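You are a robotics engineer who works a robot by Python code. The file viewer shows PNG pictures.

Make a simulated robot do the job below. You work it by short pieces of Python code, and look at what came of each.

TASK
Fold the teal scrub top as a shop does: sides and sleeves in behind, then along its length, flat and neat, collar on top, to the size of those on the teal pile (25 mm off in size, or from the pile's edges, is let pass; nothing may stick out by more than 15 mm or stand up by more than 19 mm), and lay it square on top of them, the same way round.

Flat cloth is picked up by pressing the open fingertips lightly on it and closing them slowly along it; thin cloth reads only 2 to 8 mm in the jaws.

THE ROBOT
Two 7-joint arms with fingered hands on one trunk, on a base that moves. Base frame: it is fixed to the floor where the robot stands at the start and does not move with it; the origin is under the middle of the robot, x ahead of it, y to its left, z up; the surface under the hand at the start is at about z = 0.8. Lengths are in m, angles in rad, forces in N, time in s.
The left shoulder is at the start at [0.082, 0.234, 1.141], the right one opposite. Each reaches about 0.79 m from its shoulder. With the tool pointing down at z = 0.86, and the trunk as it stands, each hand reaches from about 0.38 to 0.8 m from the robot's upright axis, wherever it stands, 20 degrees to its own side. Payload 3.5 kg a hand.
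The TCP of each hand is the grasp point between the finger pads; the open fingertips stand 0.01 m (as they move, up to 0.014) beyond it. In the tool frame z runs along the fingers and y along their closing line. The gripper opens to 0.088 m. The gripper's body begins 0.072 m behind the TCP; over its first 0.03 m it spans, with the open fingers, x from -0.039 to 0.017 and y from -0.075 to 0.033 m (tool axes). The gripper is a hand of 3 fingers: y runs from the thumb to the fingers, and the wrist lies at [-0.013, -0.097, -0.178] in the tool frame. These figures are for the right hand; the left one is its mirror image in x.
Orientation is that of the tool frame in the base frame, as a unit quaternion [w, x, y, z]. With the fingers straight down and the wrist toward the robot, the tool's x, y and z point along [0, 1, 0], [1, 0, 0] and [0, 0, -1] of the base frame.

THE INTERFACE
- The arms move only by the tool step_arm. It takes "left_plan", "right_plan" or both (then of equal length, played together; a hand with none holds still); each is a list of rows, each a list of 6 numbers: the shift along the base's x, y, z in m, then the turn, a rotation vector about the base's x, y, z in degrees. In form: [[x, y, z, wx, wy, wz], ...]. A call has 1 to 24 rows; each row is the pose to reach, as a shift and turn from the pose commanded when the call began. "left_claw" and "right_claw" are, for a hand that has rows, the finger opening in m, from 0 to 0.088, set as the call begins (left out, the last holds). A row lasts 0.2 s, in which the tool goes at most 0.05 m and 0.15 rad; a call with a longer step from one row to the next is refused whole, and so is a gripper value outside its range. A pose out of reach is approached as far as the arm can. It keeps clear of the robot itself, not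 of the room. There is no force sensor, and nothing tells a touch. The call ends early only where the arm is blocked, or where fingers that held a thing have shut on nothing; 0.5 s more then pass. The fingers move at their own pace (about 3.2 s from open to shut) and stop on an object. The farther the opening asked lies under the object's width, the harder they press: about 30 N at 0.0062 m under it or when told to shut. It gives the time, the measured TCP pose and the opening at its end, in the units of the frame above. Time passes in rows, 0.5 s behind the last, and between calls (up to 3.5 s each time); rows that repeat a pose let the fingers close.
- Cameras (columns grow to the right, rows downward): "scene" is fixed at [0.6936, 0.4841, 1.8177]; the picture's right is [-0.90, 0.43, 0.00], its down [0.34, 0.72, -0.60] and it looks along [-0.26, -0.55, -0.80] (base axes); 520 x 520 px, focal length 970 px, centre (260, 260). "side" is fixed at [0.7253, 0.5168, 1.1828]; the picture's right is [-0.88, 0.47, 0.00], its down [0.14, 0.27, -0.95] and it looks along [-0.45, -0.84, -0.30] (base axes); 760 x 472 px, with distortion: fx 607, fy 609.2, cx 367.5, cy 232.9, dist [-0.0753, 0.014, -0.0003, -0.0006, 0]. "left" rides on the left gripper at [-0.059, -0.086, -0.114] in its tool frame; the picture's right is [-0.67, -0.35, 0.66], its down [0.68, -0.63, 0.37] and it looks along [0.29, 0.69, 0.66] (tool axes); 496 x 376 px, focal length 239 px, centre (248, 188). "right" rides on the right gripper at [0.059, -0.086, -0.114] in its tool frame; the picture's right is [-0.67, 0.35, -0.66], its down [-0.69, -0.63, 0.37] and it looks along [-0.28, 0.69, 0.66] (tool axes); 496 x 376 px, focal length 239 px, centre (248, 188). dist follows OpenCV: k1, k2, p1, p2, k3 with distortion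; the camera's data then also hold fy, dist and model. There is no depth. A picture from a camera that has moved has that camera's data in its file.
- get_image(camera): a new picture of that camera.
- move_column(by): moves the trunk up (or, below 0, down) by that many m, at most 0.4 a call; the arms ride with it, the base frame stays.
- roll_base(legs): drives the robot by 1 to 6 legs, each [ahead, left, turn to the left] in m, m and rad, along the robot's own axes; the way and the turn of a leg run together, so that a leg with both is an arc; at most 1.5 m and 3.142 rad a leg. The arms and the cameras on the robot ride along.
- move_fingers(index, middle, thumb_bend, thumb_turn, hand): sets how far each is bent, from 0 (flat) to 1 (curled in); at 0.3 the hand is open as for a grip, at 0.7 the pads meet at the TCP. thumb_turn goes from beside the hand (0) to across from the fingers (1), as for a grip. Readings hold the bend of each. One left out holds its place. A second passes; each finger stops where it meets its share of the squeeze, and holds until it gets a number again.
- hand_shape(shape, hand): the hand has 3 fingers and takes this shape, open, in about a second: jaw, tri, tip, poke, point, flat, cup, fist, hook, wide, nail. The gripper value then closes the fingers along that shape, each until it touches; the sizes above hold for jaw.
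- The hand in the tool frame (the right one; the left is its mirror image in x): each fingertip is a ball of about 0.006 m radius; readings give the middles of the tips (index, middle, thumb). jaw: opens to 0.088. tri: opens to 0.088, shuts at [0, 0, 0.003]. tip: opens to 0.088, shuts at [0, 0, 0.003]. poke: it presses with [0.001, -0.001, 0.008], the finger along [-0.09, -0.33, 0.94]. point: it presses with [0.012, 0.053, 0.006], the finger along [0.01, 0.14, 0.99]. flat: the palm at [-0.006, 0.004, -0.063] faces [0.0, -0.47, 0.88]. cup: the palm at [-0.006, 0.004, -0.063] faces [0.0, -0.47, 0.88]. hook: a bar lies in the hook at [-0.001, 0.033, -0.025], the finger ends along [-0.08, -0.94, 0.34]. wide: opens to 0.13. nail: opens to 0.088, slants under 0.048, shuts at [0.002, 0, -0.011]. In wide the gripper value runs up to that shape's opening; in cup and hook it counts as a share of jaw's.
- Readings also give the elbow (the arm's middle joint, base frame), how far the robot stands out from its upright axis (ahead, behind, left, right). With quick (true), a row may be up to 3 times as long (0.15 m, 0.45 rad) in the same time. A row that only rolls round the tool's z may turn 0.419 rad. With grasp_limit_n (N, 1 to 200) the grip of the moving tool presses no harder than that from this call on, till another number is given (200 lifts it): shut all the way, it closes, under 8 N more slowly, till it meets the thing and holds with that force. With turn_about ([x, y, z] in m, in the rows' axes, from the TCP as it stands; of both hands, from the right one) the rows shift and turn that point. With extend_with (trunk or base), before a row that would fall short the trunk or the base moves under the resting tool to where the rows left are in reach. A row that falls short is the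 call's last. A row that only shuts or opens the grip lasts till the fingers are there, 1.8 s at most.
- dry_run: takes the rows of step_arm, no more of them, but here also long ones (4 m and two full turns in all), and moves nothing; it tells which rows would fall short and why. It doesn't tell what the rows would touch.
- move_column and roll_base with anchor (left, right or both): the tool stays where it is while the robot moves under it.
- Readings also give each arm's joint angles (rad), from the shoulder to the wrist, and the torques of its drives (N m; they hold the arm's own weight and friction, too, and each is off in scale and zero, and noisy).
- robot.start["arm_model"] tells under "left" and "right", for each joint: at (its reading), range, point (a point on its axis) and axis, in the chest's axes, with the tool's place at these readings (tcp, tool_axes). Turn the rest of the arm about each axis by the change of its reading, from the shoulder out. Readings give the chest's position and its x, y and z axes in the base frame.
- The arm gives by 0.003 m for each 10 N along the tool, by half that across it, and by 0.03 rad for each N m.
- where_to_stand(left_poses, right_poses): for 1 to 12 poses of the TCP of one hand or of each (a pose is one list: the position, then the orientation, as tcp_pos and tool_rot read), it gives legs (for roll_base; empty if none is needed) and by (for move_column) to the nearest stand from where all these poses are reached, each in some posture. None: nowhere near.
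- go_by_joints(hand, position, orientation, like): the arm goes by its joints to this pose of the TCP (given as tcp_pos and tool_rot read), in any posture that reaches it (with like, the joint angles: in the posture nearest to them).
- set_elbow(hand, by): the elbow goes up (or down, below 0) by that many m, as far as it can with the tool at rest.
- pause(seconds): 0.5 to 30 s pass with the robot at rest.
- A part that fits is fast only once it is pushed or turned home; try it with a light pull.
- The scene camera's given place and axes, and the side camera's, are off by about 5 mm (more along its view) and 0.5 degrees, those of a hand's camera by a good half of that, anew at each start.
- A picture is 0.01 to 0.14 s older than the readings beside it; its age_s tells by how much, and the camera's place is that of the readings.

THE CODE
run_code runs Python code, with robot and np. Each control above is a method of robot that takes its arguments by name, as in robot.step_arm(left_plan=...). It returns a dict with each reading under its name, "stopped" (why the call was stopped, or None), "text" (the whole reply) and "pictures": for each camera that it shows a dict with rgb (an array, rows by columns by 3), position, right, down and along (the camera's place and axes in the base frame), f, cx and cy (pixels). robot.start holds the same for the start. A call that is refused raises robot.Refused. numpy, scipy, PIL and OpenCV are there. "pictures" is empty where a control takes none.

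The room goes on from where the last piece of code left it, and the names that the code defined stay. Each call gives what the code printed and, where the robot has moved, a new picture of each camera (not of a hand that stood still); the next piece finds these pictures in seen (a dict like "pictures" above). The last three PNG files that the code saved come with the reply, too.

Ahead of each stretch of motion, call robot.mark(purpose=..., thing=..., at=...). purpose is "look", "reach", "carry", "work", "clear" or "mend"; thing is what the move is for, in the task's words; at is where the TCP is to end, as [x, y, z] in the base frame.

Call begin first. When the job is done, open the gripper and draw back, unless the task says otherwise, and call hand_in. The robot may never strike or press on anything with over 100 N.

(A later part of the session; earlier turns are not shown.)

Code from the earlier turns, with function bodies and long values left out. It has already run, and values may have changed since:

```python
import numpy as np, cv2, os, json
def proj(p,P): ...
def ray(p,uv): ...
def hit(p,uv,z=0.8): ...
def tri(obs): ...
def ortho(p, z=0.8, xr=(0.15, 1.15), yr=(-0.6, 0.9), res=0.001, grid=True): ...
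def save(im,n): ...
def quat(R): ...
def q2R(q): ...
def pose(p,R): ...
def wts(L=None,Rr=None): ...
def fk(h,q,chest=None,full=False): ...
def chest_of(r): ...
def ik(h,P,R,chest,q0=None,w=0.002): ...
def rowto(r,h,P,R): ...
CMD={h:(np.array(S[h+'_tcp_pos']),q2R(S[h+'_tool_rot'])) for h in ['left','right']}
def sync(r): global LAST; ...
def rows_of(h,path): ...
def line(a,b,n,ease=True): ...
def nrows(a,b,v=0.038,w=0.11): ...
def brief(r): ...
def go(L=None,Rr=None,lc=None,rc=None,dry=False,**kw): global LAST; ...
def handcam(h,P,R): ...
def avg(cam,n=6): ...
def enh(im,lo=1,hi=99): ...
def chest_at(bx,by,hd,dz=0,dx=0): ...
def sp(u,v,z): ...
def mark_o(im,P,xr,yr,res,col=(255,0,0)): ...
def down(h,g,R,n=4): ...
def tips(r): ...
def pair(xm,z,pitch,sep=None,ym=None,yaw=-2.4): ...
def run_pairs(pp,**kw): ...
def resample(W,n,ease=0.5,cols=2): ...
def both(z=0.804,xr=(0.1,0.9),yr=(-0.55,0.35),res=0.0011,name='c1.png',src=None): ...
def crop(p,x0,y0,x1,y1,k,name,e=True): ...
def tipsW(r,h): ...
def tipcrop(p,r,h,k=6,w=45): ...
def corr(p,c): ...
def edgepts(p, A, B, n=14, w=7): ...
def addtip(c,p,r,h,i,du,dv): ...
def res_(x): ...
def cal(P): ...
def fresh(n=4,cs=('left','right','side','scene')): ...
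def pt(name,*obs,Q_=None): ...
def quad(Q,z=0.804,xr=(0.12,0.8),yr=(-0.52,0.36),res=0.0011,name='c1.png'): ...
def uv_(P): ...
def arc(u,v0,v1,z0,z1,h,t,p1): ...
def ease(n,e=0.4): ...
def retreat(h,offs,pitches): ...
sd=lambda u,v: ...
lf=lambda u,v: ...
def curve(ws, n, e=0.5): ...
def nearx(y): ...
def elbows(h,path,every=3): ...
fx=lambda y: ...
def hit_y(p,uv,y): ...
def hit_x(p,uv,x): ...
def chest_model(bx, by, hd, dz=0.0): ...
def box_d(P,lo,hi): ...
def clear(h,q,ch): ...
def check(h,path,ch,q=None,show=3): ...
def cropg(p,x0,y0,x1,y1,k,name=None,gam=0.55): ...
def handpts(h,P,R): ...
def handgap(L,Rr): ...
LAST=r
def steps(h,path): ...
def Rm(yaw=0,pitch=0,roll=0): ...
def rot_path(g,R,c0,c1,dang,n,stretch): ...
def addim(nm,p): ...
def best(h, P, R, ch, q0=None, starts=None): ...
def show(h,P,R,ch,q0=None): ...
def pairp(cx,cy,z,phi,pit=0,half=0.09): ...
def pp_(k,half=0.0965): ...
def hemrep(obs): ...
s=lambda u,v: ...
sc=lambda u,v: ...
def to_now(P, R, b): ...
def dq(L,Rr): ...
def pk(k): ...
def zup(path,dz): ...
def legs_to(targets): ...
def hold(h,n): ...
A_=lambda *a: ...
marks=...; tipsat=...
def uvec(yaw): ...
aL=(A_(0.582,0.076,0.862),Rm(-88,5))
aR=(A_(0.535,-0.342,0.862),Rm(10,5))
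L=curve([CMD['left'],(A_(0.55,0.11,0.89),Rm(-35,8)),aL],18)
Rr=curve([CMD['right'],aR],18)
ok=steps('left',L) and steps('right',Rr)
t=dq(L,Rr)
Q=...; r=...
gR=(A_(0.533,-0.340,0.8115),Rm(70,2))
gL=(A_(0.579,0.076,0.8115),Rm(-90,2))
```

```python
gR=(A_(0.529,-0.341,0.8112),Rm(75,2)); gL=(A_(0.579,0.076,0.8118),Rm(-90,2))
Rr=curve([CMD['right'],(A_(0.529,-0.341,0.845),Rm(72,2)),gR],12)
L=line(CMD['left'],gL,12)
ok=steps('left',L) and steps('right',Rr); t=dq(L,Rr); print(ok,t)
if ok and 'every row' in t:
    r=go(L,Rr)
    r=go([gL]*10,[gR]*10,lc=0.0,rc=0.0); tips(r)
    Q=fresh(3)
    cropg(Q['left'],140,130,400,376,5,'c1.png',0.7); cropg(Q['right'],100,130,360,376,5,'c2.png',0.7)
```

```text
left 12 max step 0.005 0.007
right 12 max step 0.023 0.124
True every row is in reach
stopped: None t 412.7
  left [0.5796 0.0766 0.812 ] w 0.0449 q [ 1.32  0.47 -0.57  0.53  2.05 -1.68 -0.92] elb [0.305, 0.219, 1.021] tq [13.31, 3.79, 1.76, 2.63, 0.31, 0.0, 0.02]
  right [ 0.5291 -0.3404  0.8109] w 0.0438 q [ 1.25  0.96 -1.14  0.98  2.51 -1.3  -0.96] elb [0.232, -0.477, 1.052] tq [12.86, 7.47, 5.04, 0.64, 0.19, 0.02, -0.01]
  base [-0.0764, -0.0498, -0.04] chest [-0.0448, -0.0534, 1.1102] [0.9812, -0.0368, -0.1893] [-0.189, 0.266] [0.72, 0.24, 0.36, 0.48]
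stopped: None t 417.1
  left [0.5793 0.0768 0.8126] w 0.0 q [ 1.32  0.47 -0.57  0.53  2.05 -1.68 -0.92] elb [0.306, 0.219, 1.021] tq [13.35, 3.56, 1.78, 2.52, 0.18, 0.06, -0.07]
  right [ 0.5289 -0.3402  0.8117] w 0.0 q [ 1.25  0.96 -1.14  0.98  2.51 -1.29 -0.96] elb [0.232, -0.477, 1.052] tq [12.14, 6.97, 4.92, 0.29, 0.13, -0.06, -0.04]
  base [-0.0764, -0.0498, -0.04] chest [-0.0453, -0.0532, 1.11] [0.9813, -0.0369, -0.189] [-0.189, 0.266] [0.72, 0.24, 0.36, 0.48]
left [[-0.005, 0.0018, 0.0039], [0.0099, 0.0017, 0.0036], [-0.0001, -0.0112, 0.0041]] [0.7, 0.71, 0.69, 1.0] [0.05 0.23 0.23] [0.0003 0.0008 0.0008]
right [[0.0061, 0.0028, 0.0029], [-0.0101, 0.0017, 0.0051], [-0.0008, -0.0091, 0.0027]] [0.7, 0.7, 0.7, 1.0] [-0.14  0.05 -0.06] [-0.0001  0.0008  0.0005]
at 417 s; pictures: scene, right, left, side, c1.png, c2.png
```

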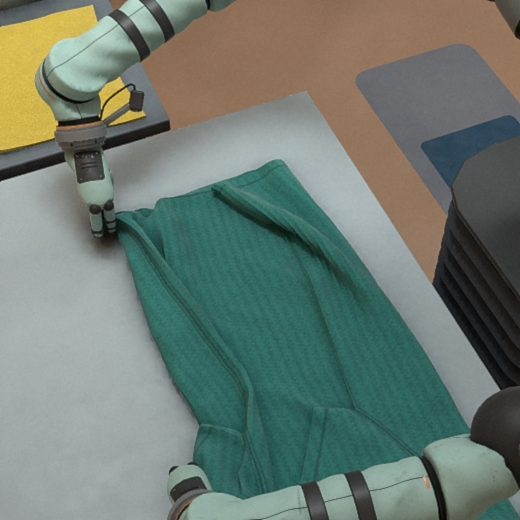

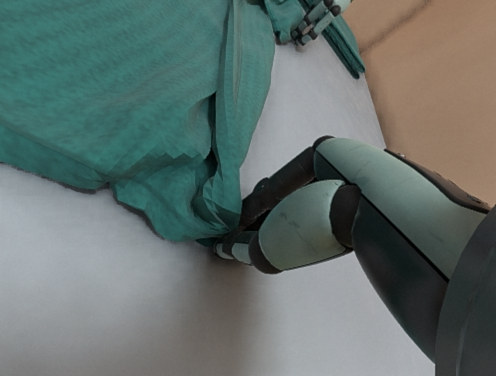

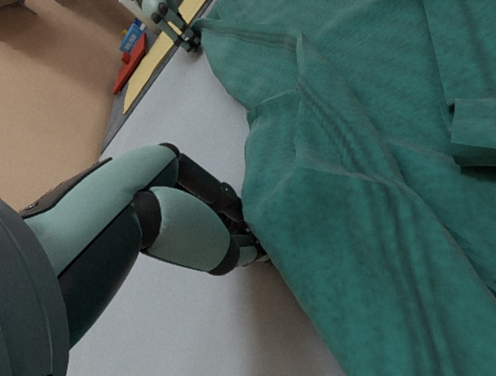

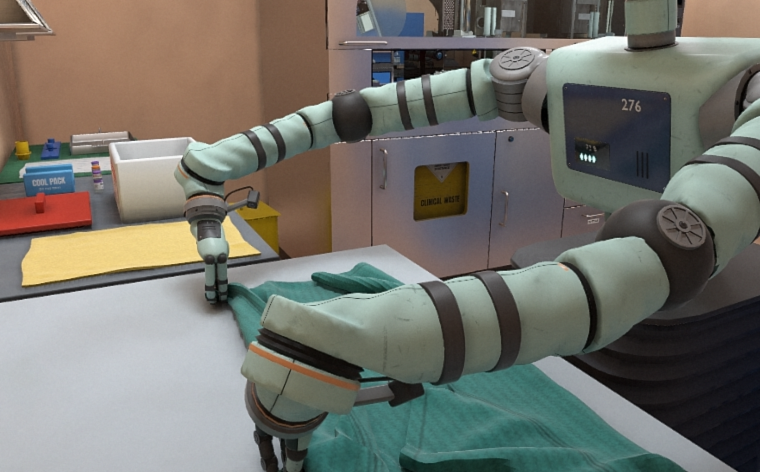

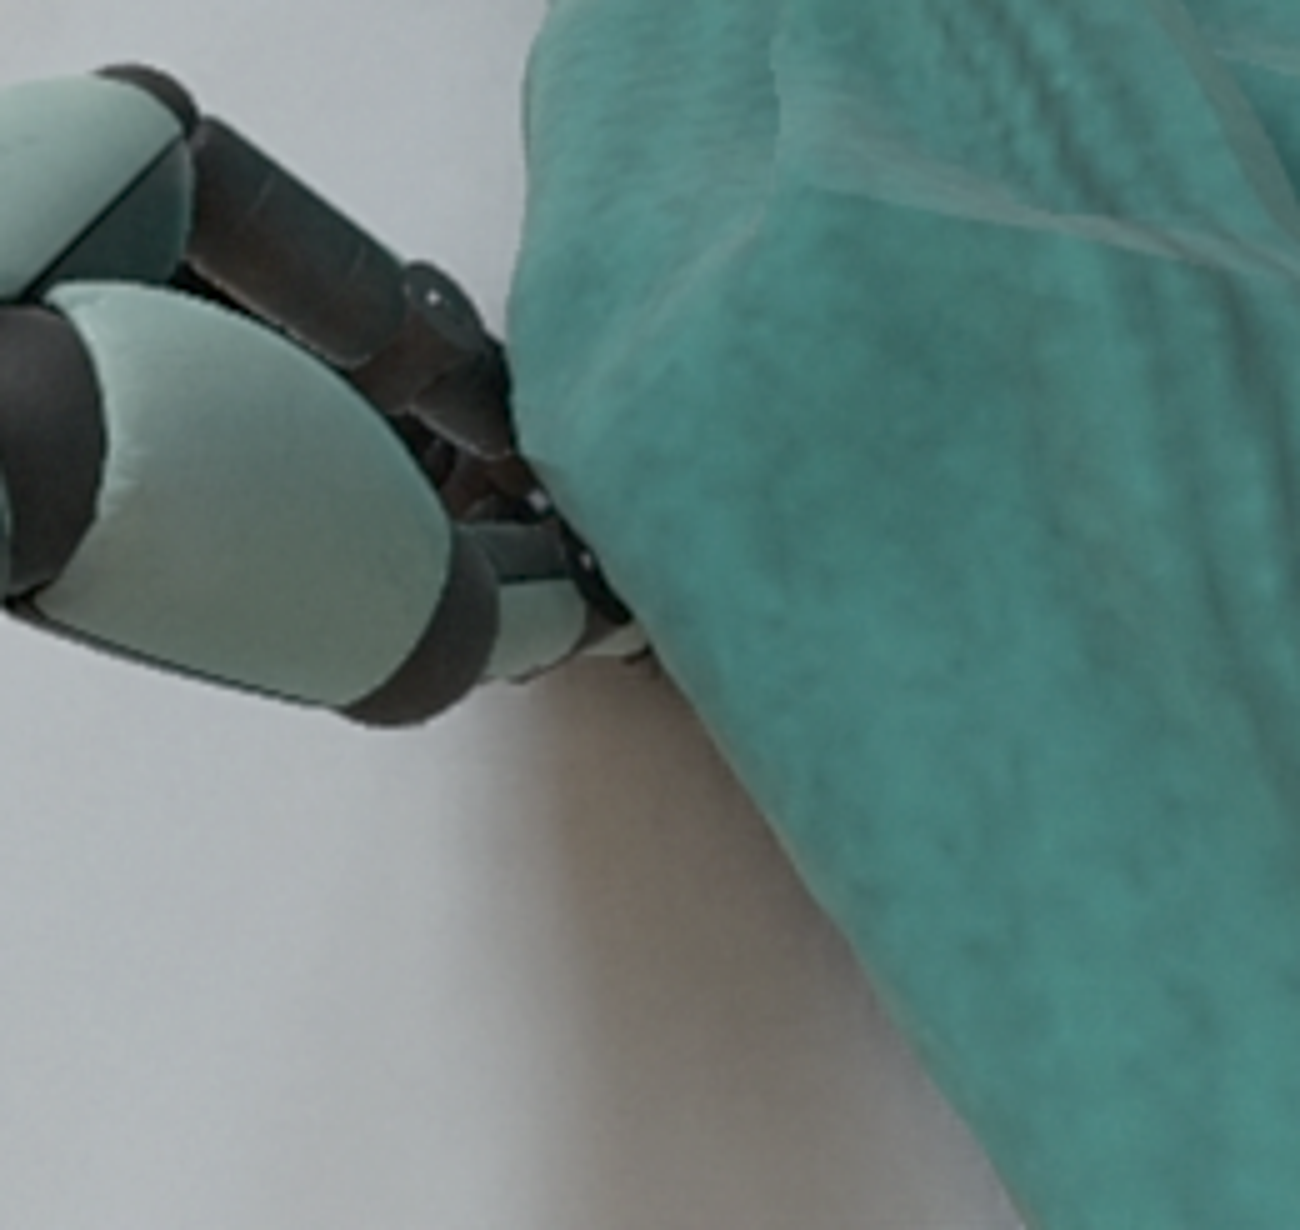

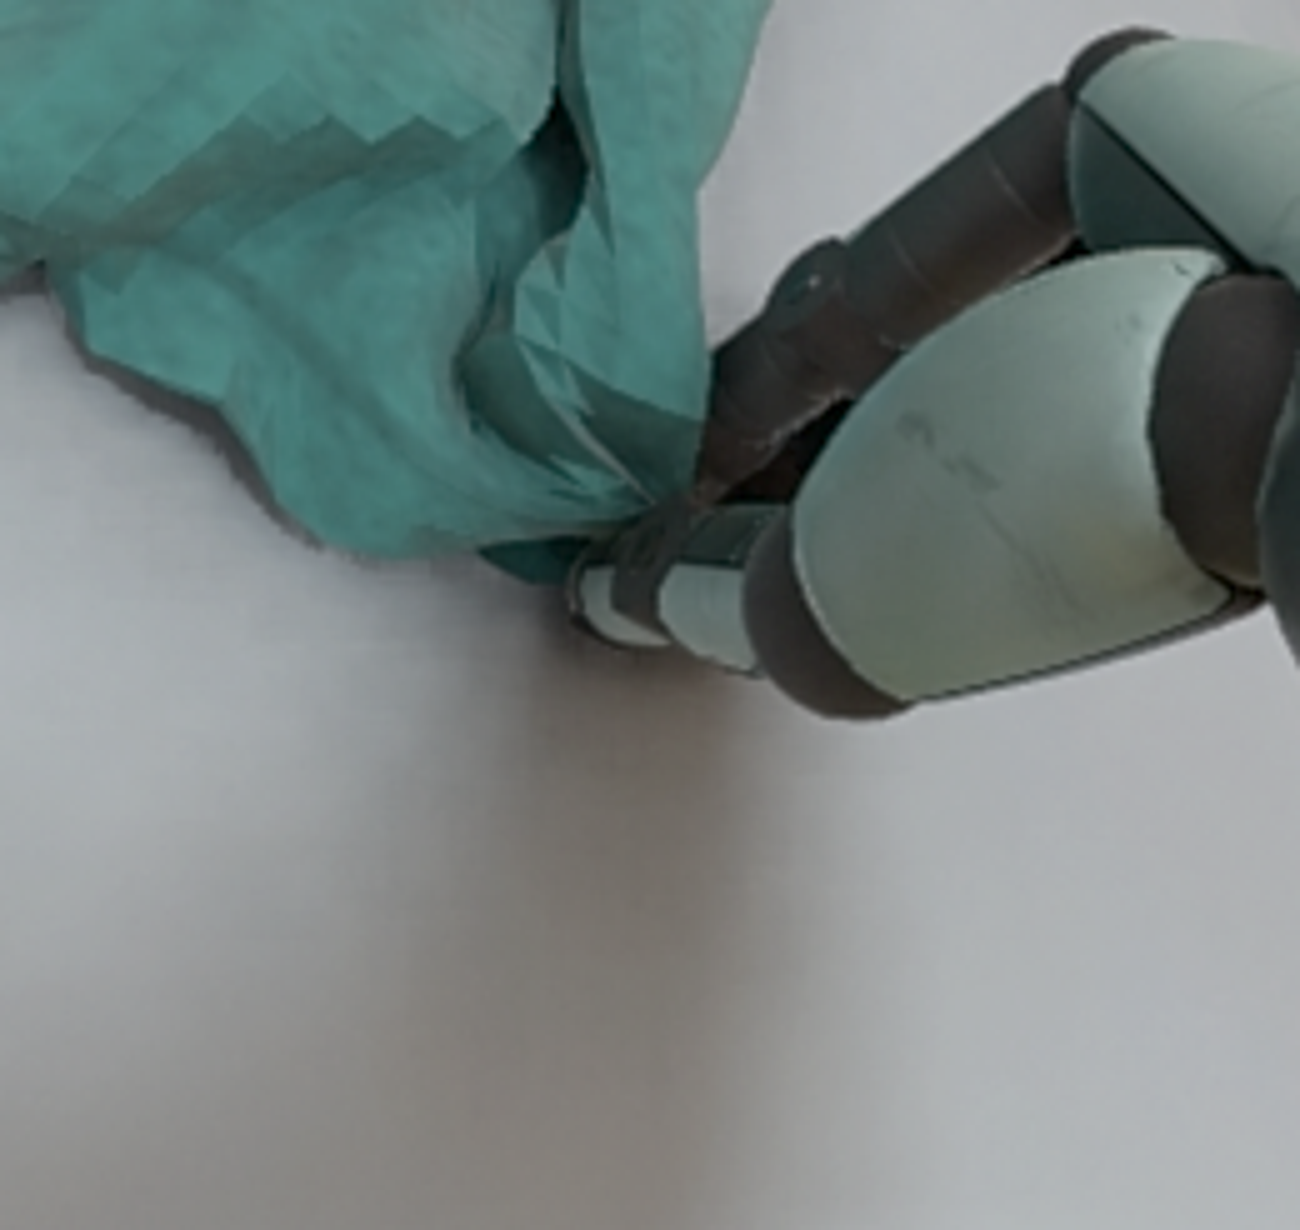

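```python
L=curve([CMD['left'],(A_(0.585,0.077,0.84),Rm(-90,4)),(A_(0.578,0.08,0.89),Rm(-92,4)),(A_(0.55,0.085,0.925),Rm(-96,4))],14)
Rr=curve([CMD['right'],(A_(0.55,-0.355,0.825),Rm(55,4)),(A_(0.578,-0.368,0.845),Rm(25,5)),(A_(0.585,-0.372,0.865),Rm(5,5))],14)
ok=steps('left',L) and steps('right',Rr); t=dq(L,Rr); print(ok,t)
if ok and 'every row' in t:
    robot.mark(purpose='work',thing='fold the far side and sleeve of the teal scrub top in',at=[0.32,0.135,0.84])
    r=go(L,Rr); tips(r)
    Q=fresh(3)
    cropg(Q['left'],0,0,496,376,3,'c1.png',0.7); cropg(Q['right'],0,0,496,376,3,'c2.png',0.7); crop(Q['scene'],0,100,420,520,3,'c3.png')
```

```text
left 14 max step 0.011 0.016
right 14 max step 0.008 0.109
True every row is in reach
stopped: None t 420.3
  left [0.5495 0.0864 0.9238] w 0.0 q [ 1.31  0.67 -0.55  0.94  2.3  -1.93 -0.58] elb [0.299, 0.275, 1.043] tq [14.98, 4.06, 3.85, 2.37, 0.52, 0.11, 0.03]
  right [ 0.5862 -0.3708  0.865 ] w 0.0 q [ 1.63  1.15 -1.73  1.41  1.38 -0.61  0.97] elb [0.226, -0.493, 1.148] tq [13.07, 5.59, 6.42, -1.34, -0.22, 0.08, 0.03]
  base [-0.0764, -0.0498, -0.04] chest [-0.0443, -0.0529, 1.1101] [0.9811, -0.037, -0.1897] [-0.189, 0.266] [0.71, 0.24, 0.42, 0.5]
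left [[-0.0052, 0.0024, 0.0037], [0.01, 0.0003, 0.0035], [0.0006, -0.0112, 0.0037]] [0.7, 0.71, 0.69, 1.0] [-0.12  0.26  0.03] [-0.0005  0.0014 -0.0012]
right [[0.0054, 0.0015, 0.0024], [-0.0101, 0.0008, 0.0045], [-0.0003, -0.0091, 0.003]] [0.7, 0.71, 0.7, 1.0] [-0.21 -0.04 -0.14] [0.0012 0.0012 0.    ]
at 426 s; pictures: scene, right, left, side, c1.png, c2.png, c3.png
```

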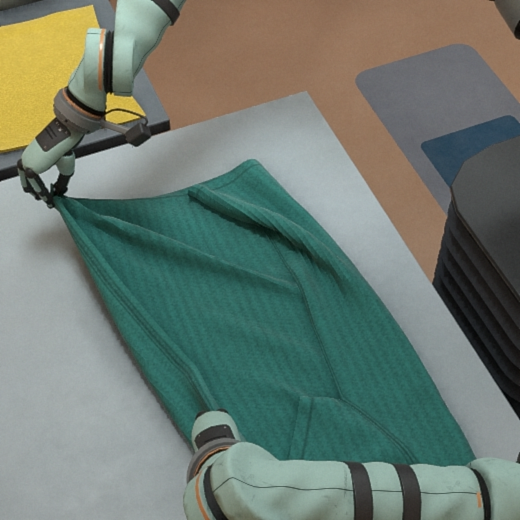

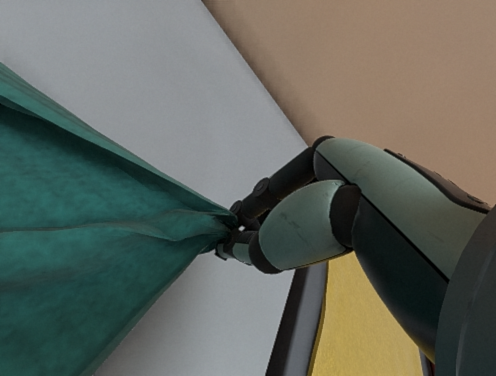

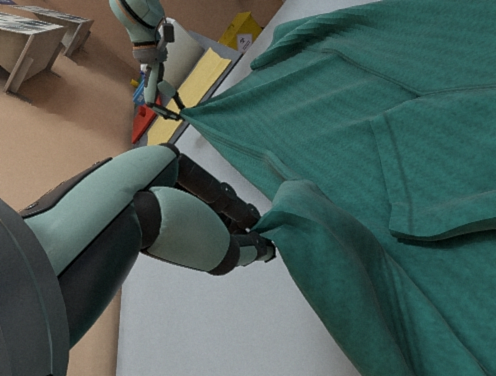

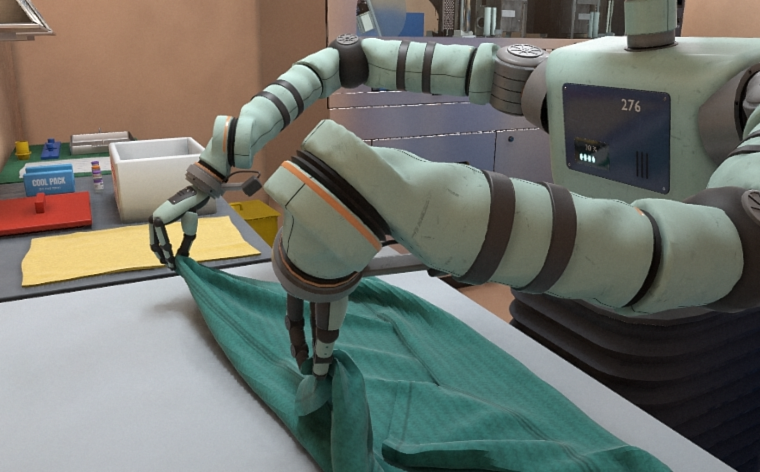

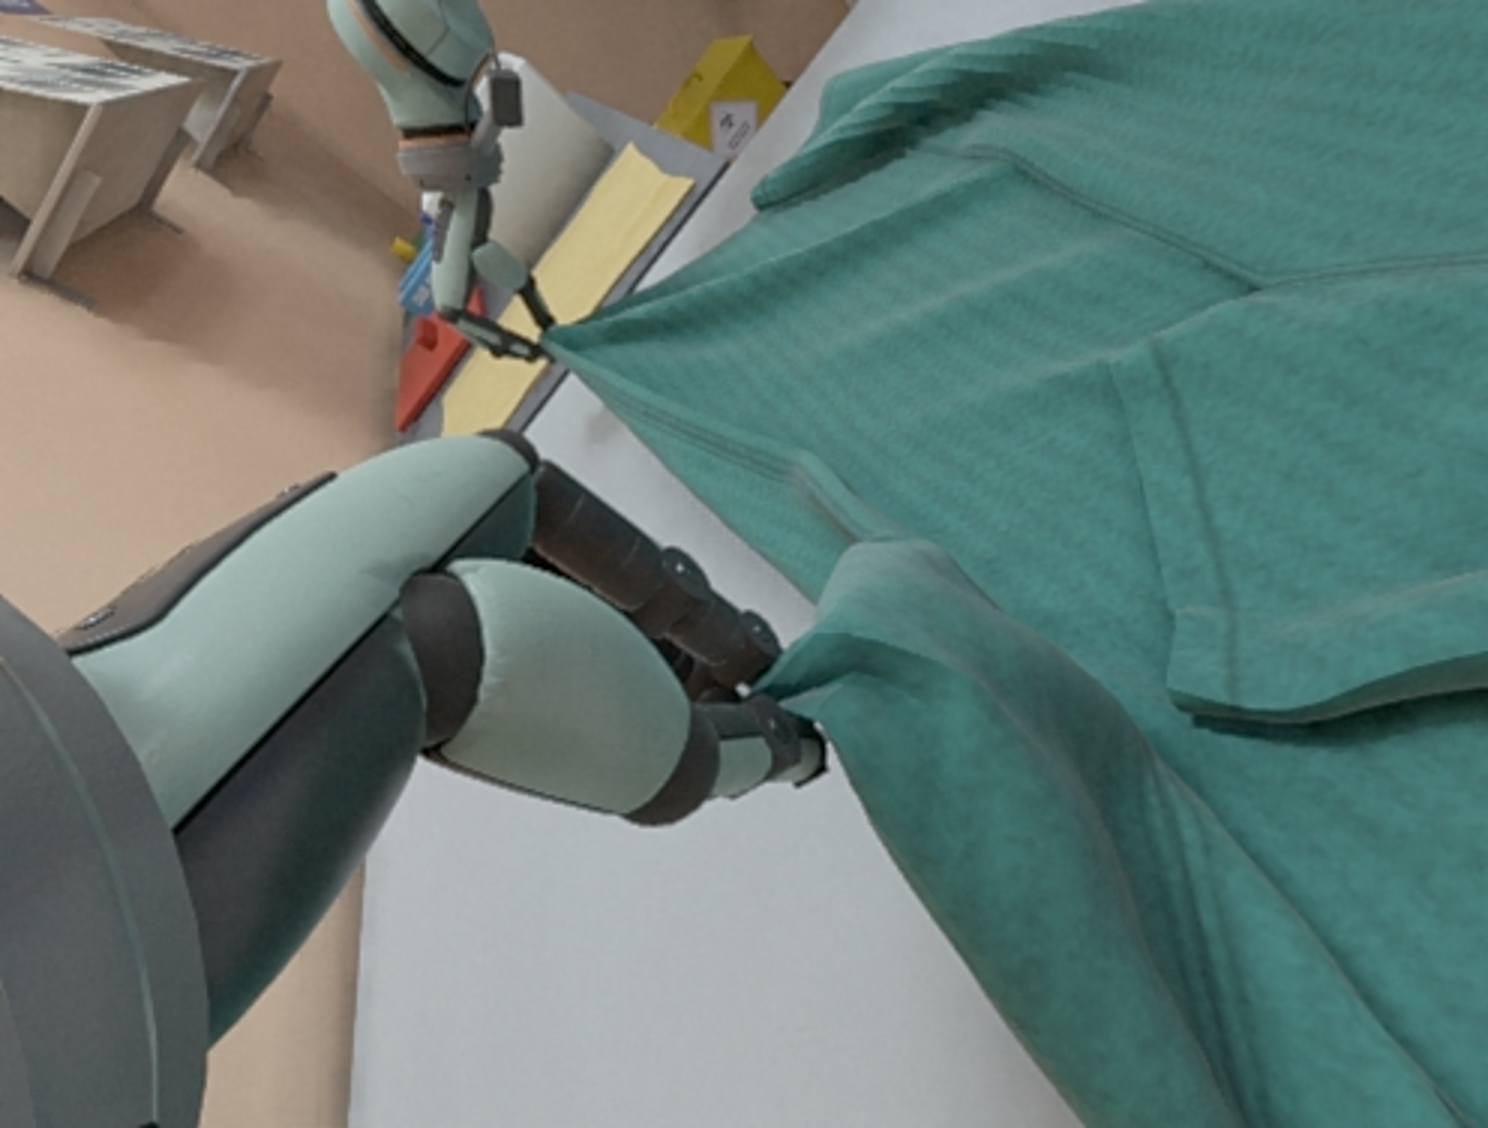

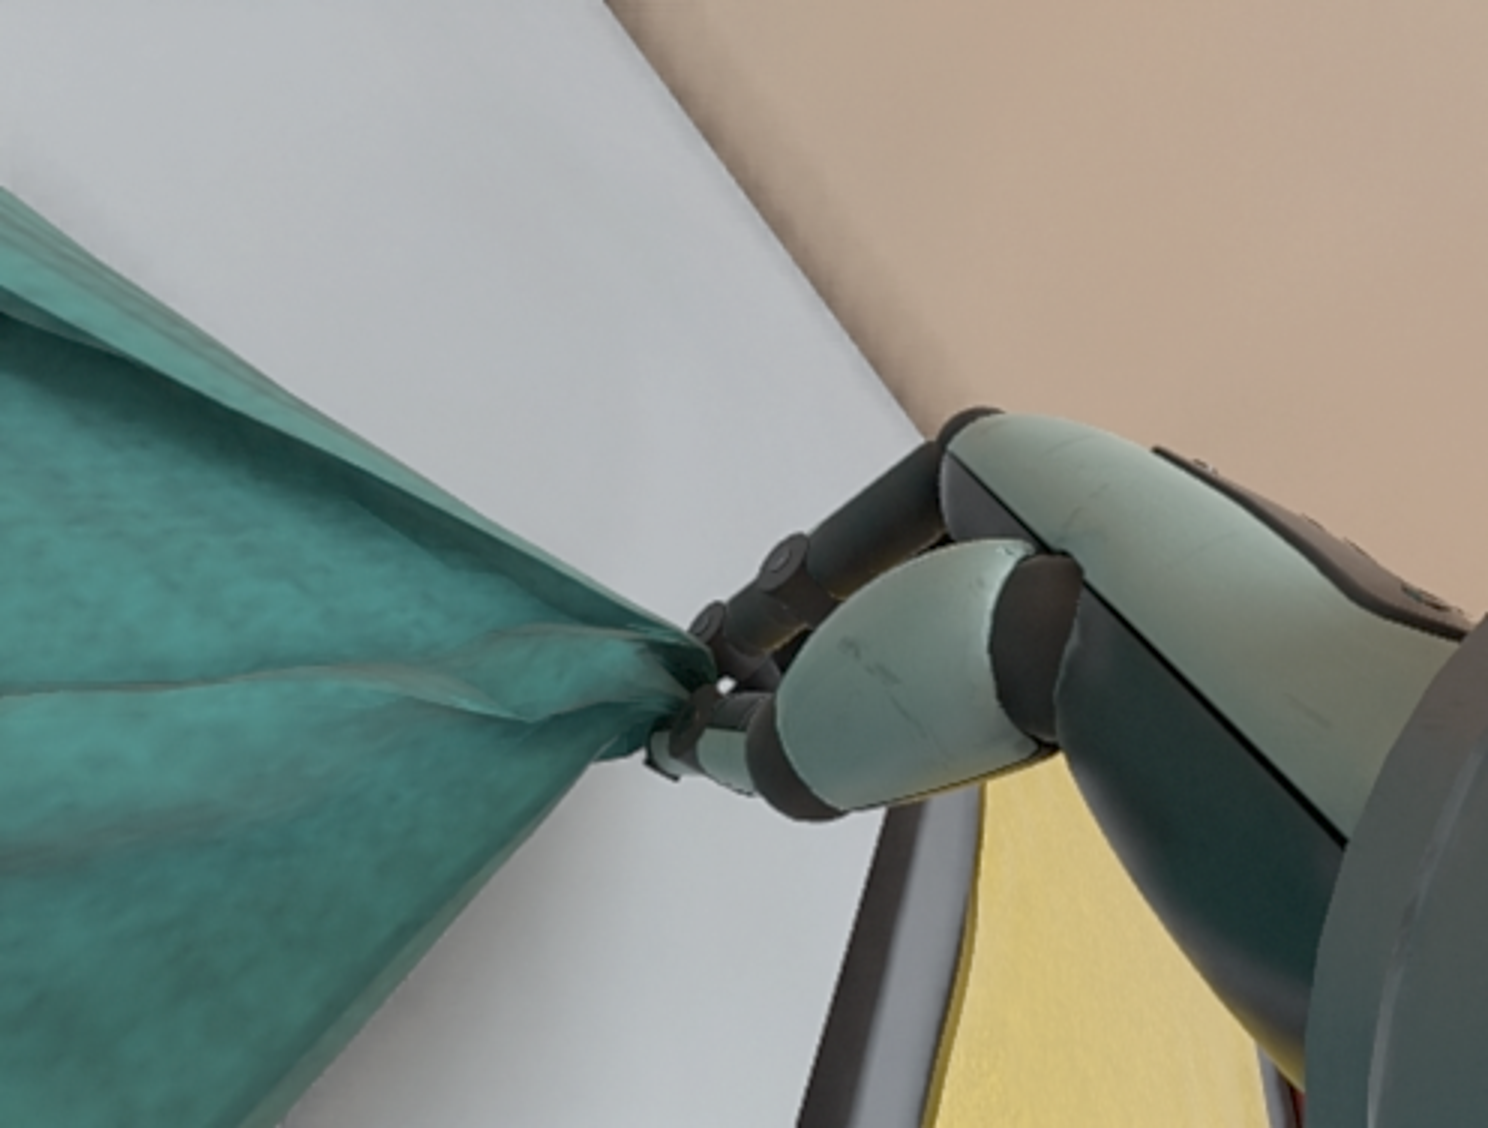

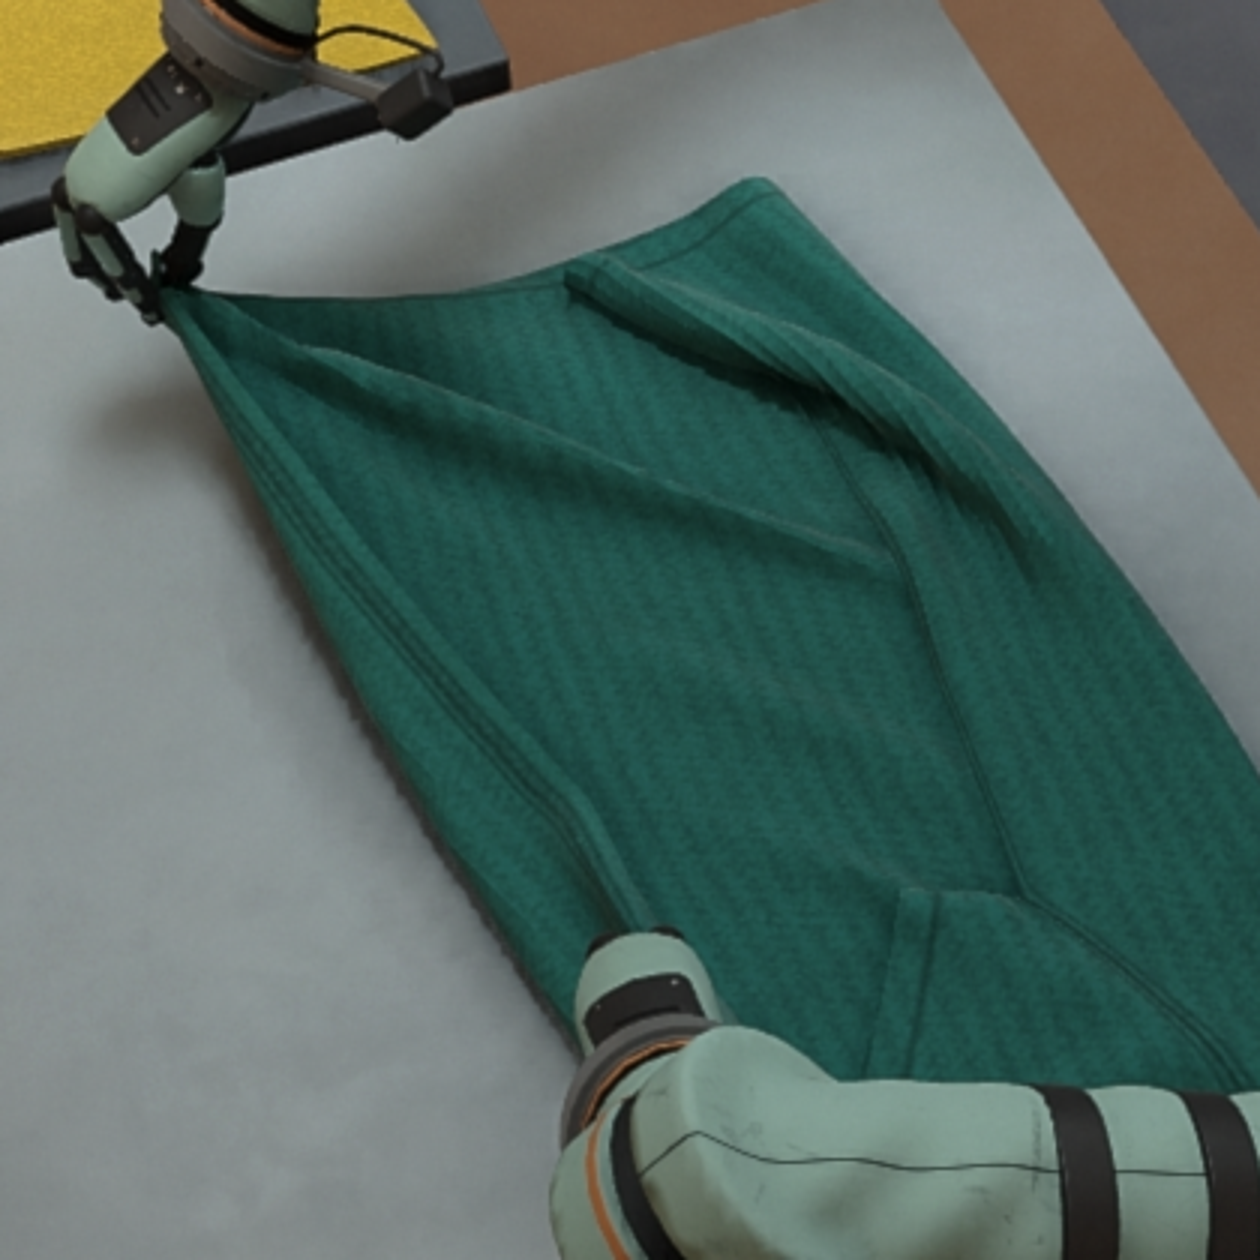

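```python
quad(Q,0.81,(0.15,0.66),(-0.44,0.36),0.001,'c1.png')
cropg(Q['side'],250,280,500,472,5,'c2.png',0.7)
```

```text
at 426 s; pictures: c1.png, c2.png
```

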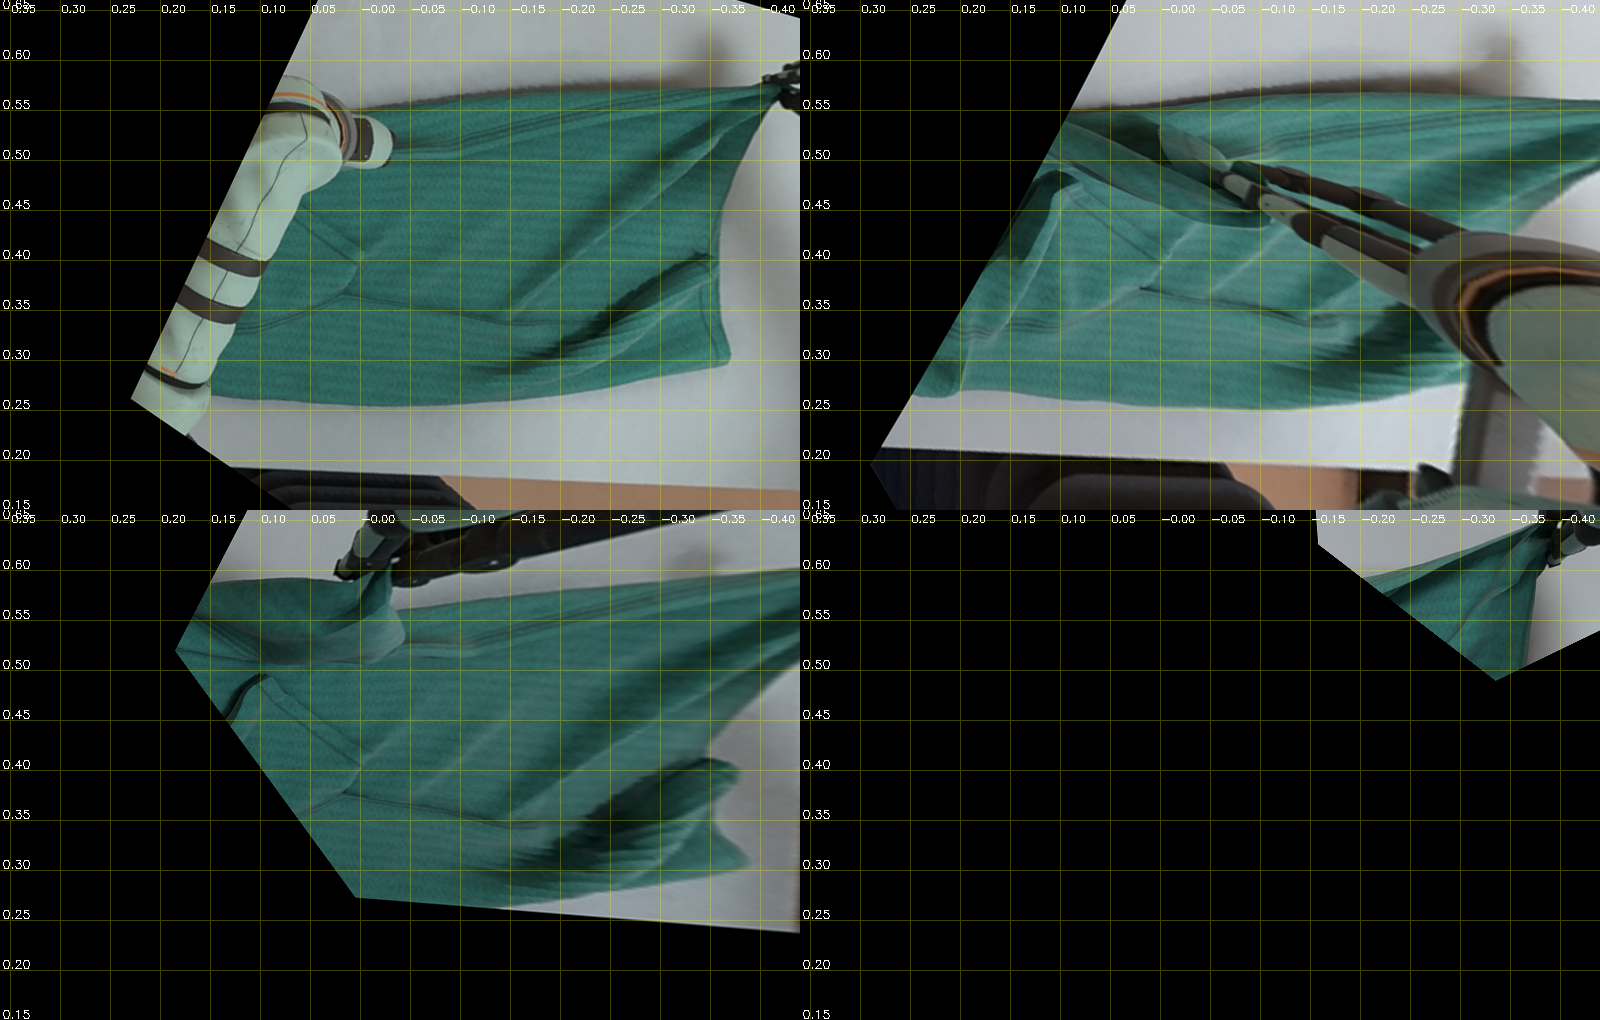

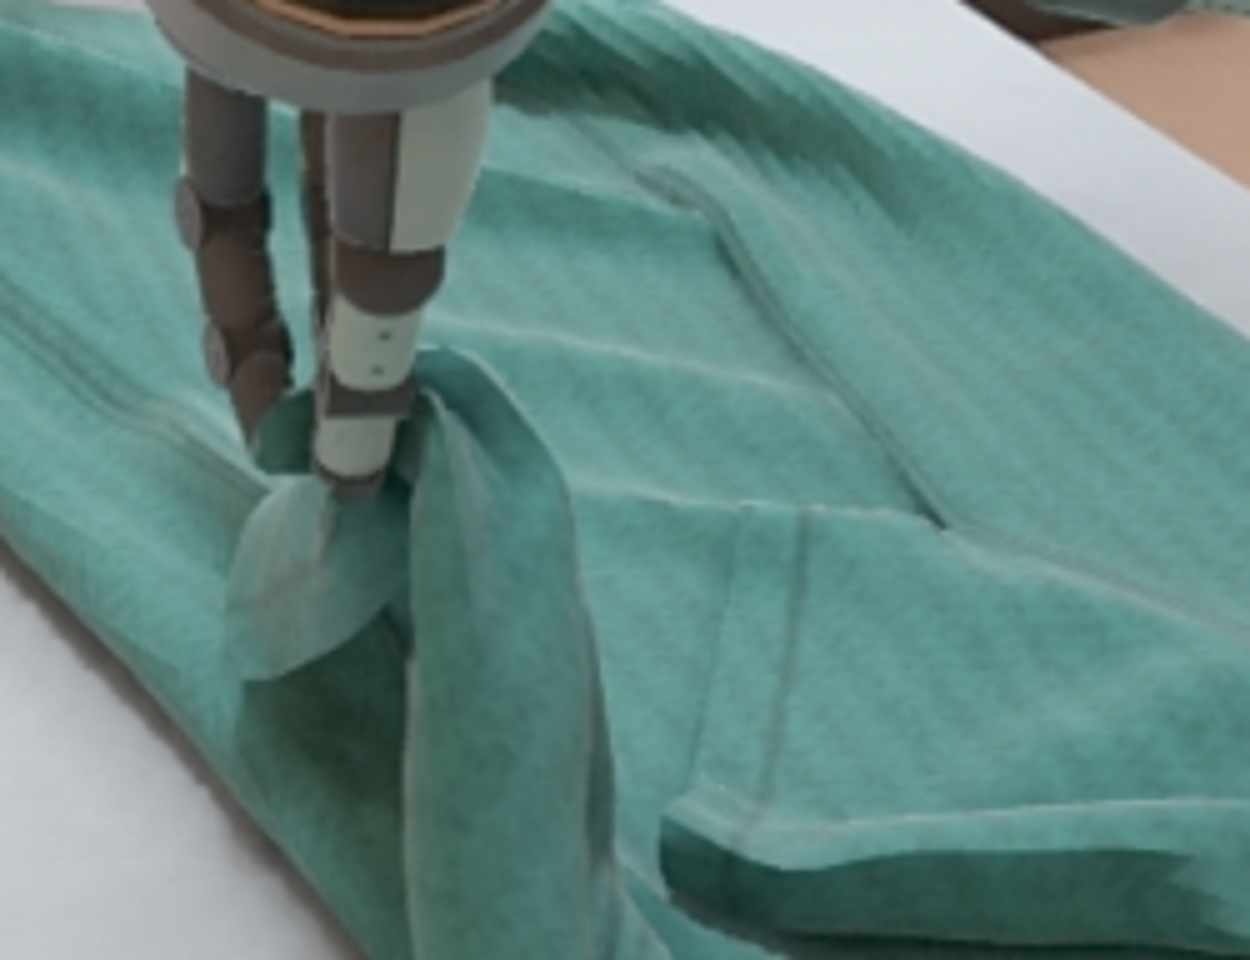

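```python
pt('tip top',('side',(250+662/5-.5,280+820/5-.5)),('left',(1168/3-.5,688/3-.5)))
pt('tip kink',('side',(250+697/5-.5,280+775/5-.5)),('left',(1175/3-.5,612/3-.5)))
pt('tip low',('side',(250+680/5-.5,280+900/5-.5)),('left',(1195/3-.5,718/3-.5)))
pt('cuff low',('side',(250+740/5-.5,280+507/5-.5)),('left',(1112/3-.5,360/3-.5)),('scene',(900/3-.5,100+888/3-.5)))
pt('underarm',('side',(250+945/5-.5,280+527/5-.5)),('left',(1260/3-.5,288/3-.5)),('scene',(1025/3-.5,100+895/3-.5)))
pt('flap corner',('left',(755/3-.5,200/3-.5)),('scene',(567/3-.5,100+280/3-.5)))
pt('crease corner',('left',(828/3-.5,80/3-.5)),('scene',(762/3-.5,100+178/3-.5)))
cropg(Q['left'],360,150,496,270,9,'c1.png',0.7)
```

```text
tip top [0.4924 0.0981 0.8265] [0.003 0.003]
tip kink [0.475  0.0814 0.8195] [0.0027 0.0027]
tip low [0.4926 0.1033 0.8124] [0.0041 0.0041]
cuff low [ 0.4131 -0.0036  0.8143] [0.001  0.0045 0.0036]
underarm [0.3677 0.0134 0.8037] [0.0015 0.0055 0.0045]
flap corner [ 0.4088 -0.3409  0.8189] [0.0015 0.0015]
crease corner [ 0.3097 -0.3588  0.8218] [0.0069 0.0069]
at 426 s; pictures: c1.png
```

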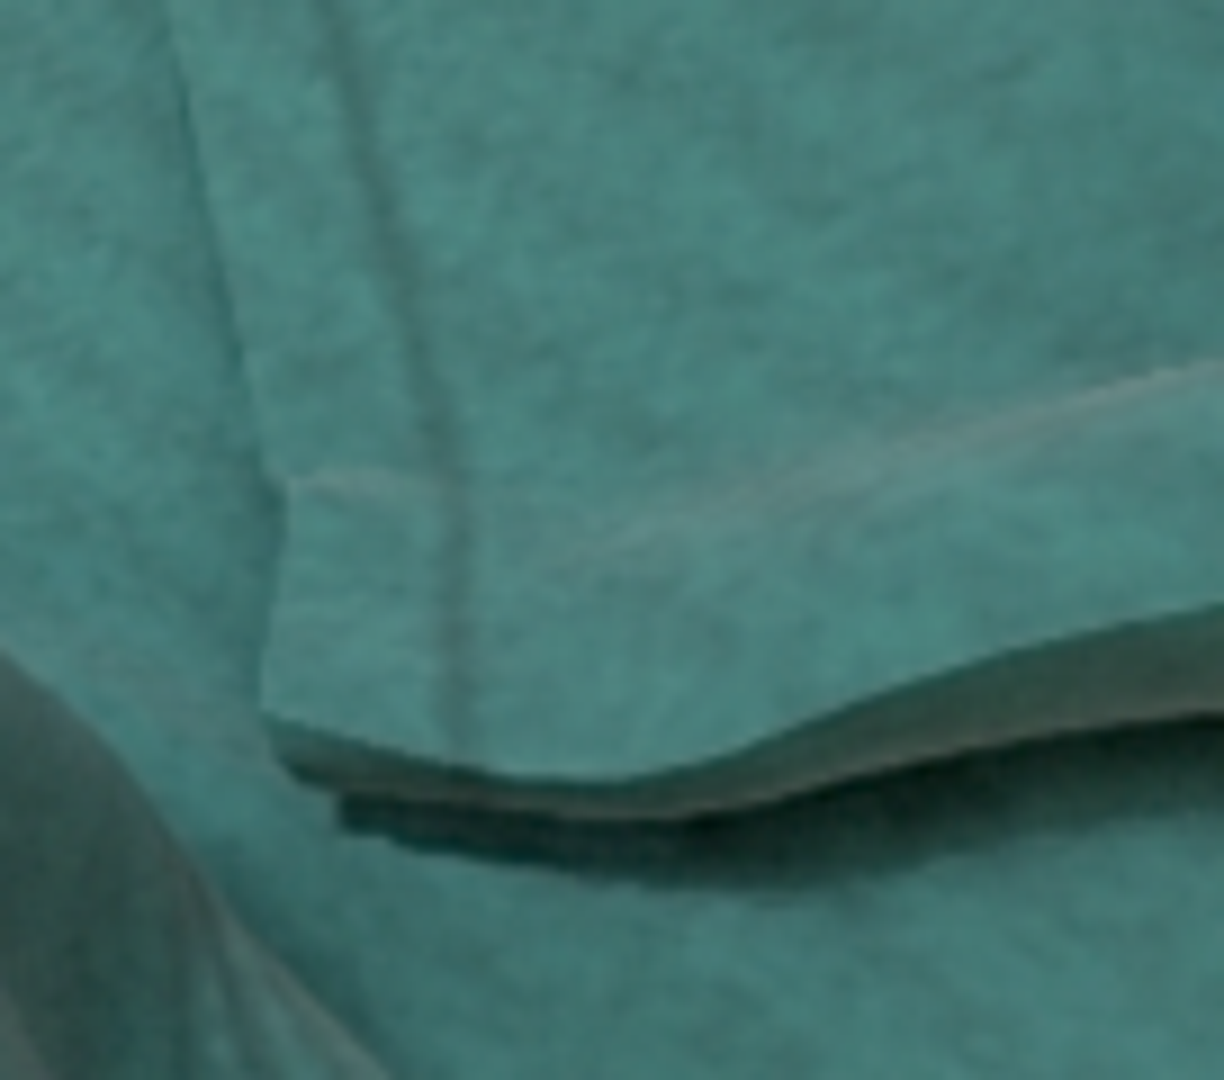

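```python
Rr=curve([CMD['right'],(A_(0.555,-0.370,0.874),Rm(0,10)),(A_(0.52,-0.368,0.868),Rm(-4,18)),(A_(0.478,-0.364,0.83),Rm(-8,25))],12)
L=line(CMD['left'],(A_(0.545,0.083,0.935),Rm(-96,4)),12)
ok=steps('left',L) and steps('right',Rr); t=dq(L,Rr); print(ok,t)
if ok and 'every row' in t:
    r=go(L,Rr); tips(r)
    Q=fresh(3)
    quad(Q,0.81,(0.15,0.66),(-0.44,0.36),0.001,'c1.png')
    cropg(Q['right'],0,0,496,376,3,'c2.png',0.7); crop(Q['scene'],0,100,420,520,3,'c3.png')
```

```text
left 12 max step 0.001 0.0
right 12 max step 0.013 0.049
True every row is in reach
stopped: None t 431.2
  left [0.5443 0.0836 0.9347] w 0.0 q [ 1.32  0.68 -0.55  0.99  2.32 -1.94 -0.54] elb [0.298, 0.2789, 1.045] tq [14.73, 4.44, 4.03, 2.5, 0.47, 0.18, -0.02]
  right [ 0.4779 -0.3623  0.8303] w 0.0 q [ 1.2   1.34 -1.51  2.06  0.32 -1.19  2.21] elb [0.158, -0.55, 1.095] tq [8.73, 7.26, 5.94, 0.92, -0.46, -0.26, -0.05]
  base [-0.0764, -0.0498, -0.04] chest [-0.0449, -0.0532, 1.1101] [0.9812, -0.0369, -0.1892] [-0.189, 0.266] [0.69, 0.24, 0.42, 0.56]
left [[-0.0051, 0.003, 0.0044], [0.0102, 0.0021, 0.0046], [0.0006, -0.0112, 0.0037]] [0.7, 0.71, 0.69, 1.0] [-0.12  0.26  0.03] [-0.0007  0.0006 -0.0003]
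right [[0.0048, 0.0018, 0.0029], [-0.0101, 0.0008, 0.0045], [-0.0028, -0.0088, 0.0029]] [0.7, 0.71, 0.7, 1.0] [ 0.18 -0.31 -0.01] [-0.0001  0.0017  0.0003]
at 431 s; pictures: scene, right, left, side, c1.png, c2.png, c3.png
```

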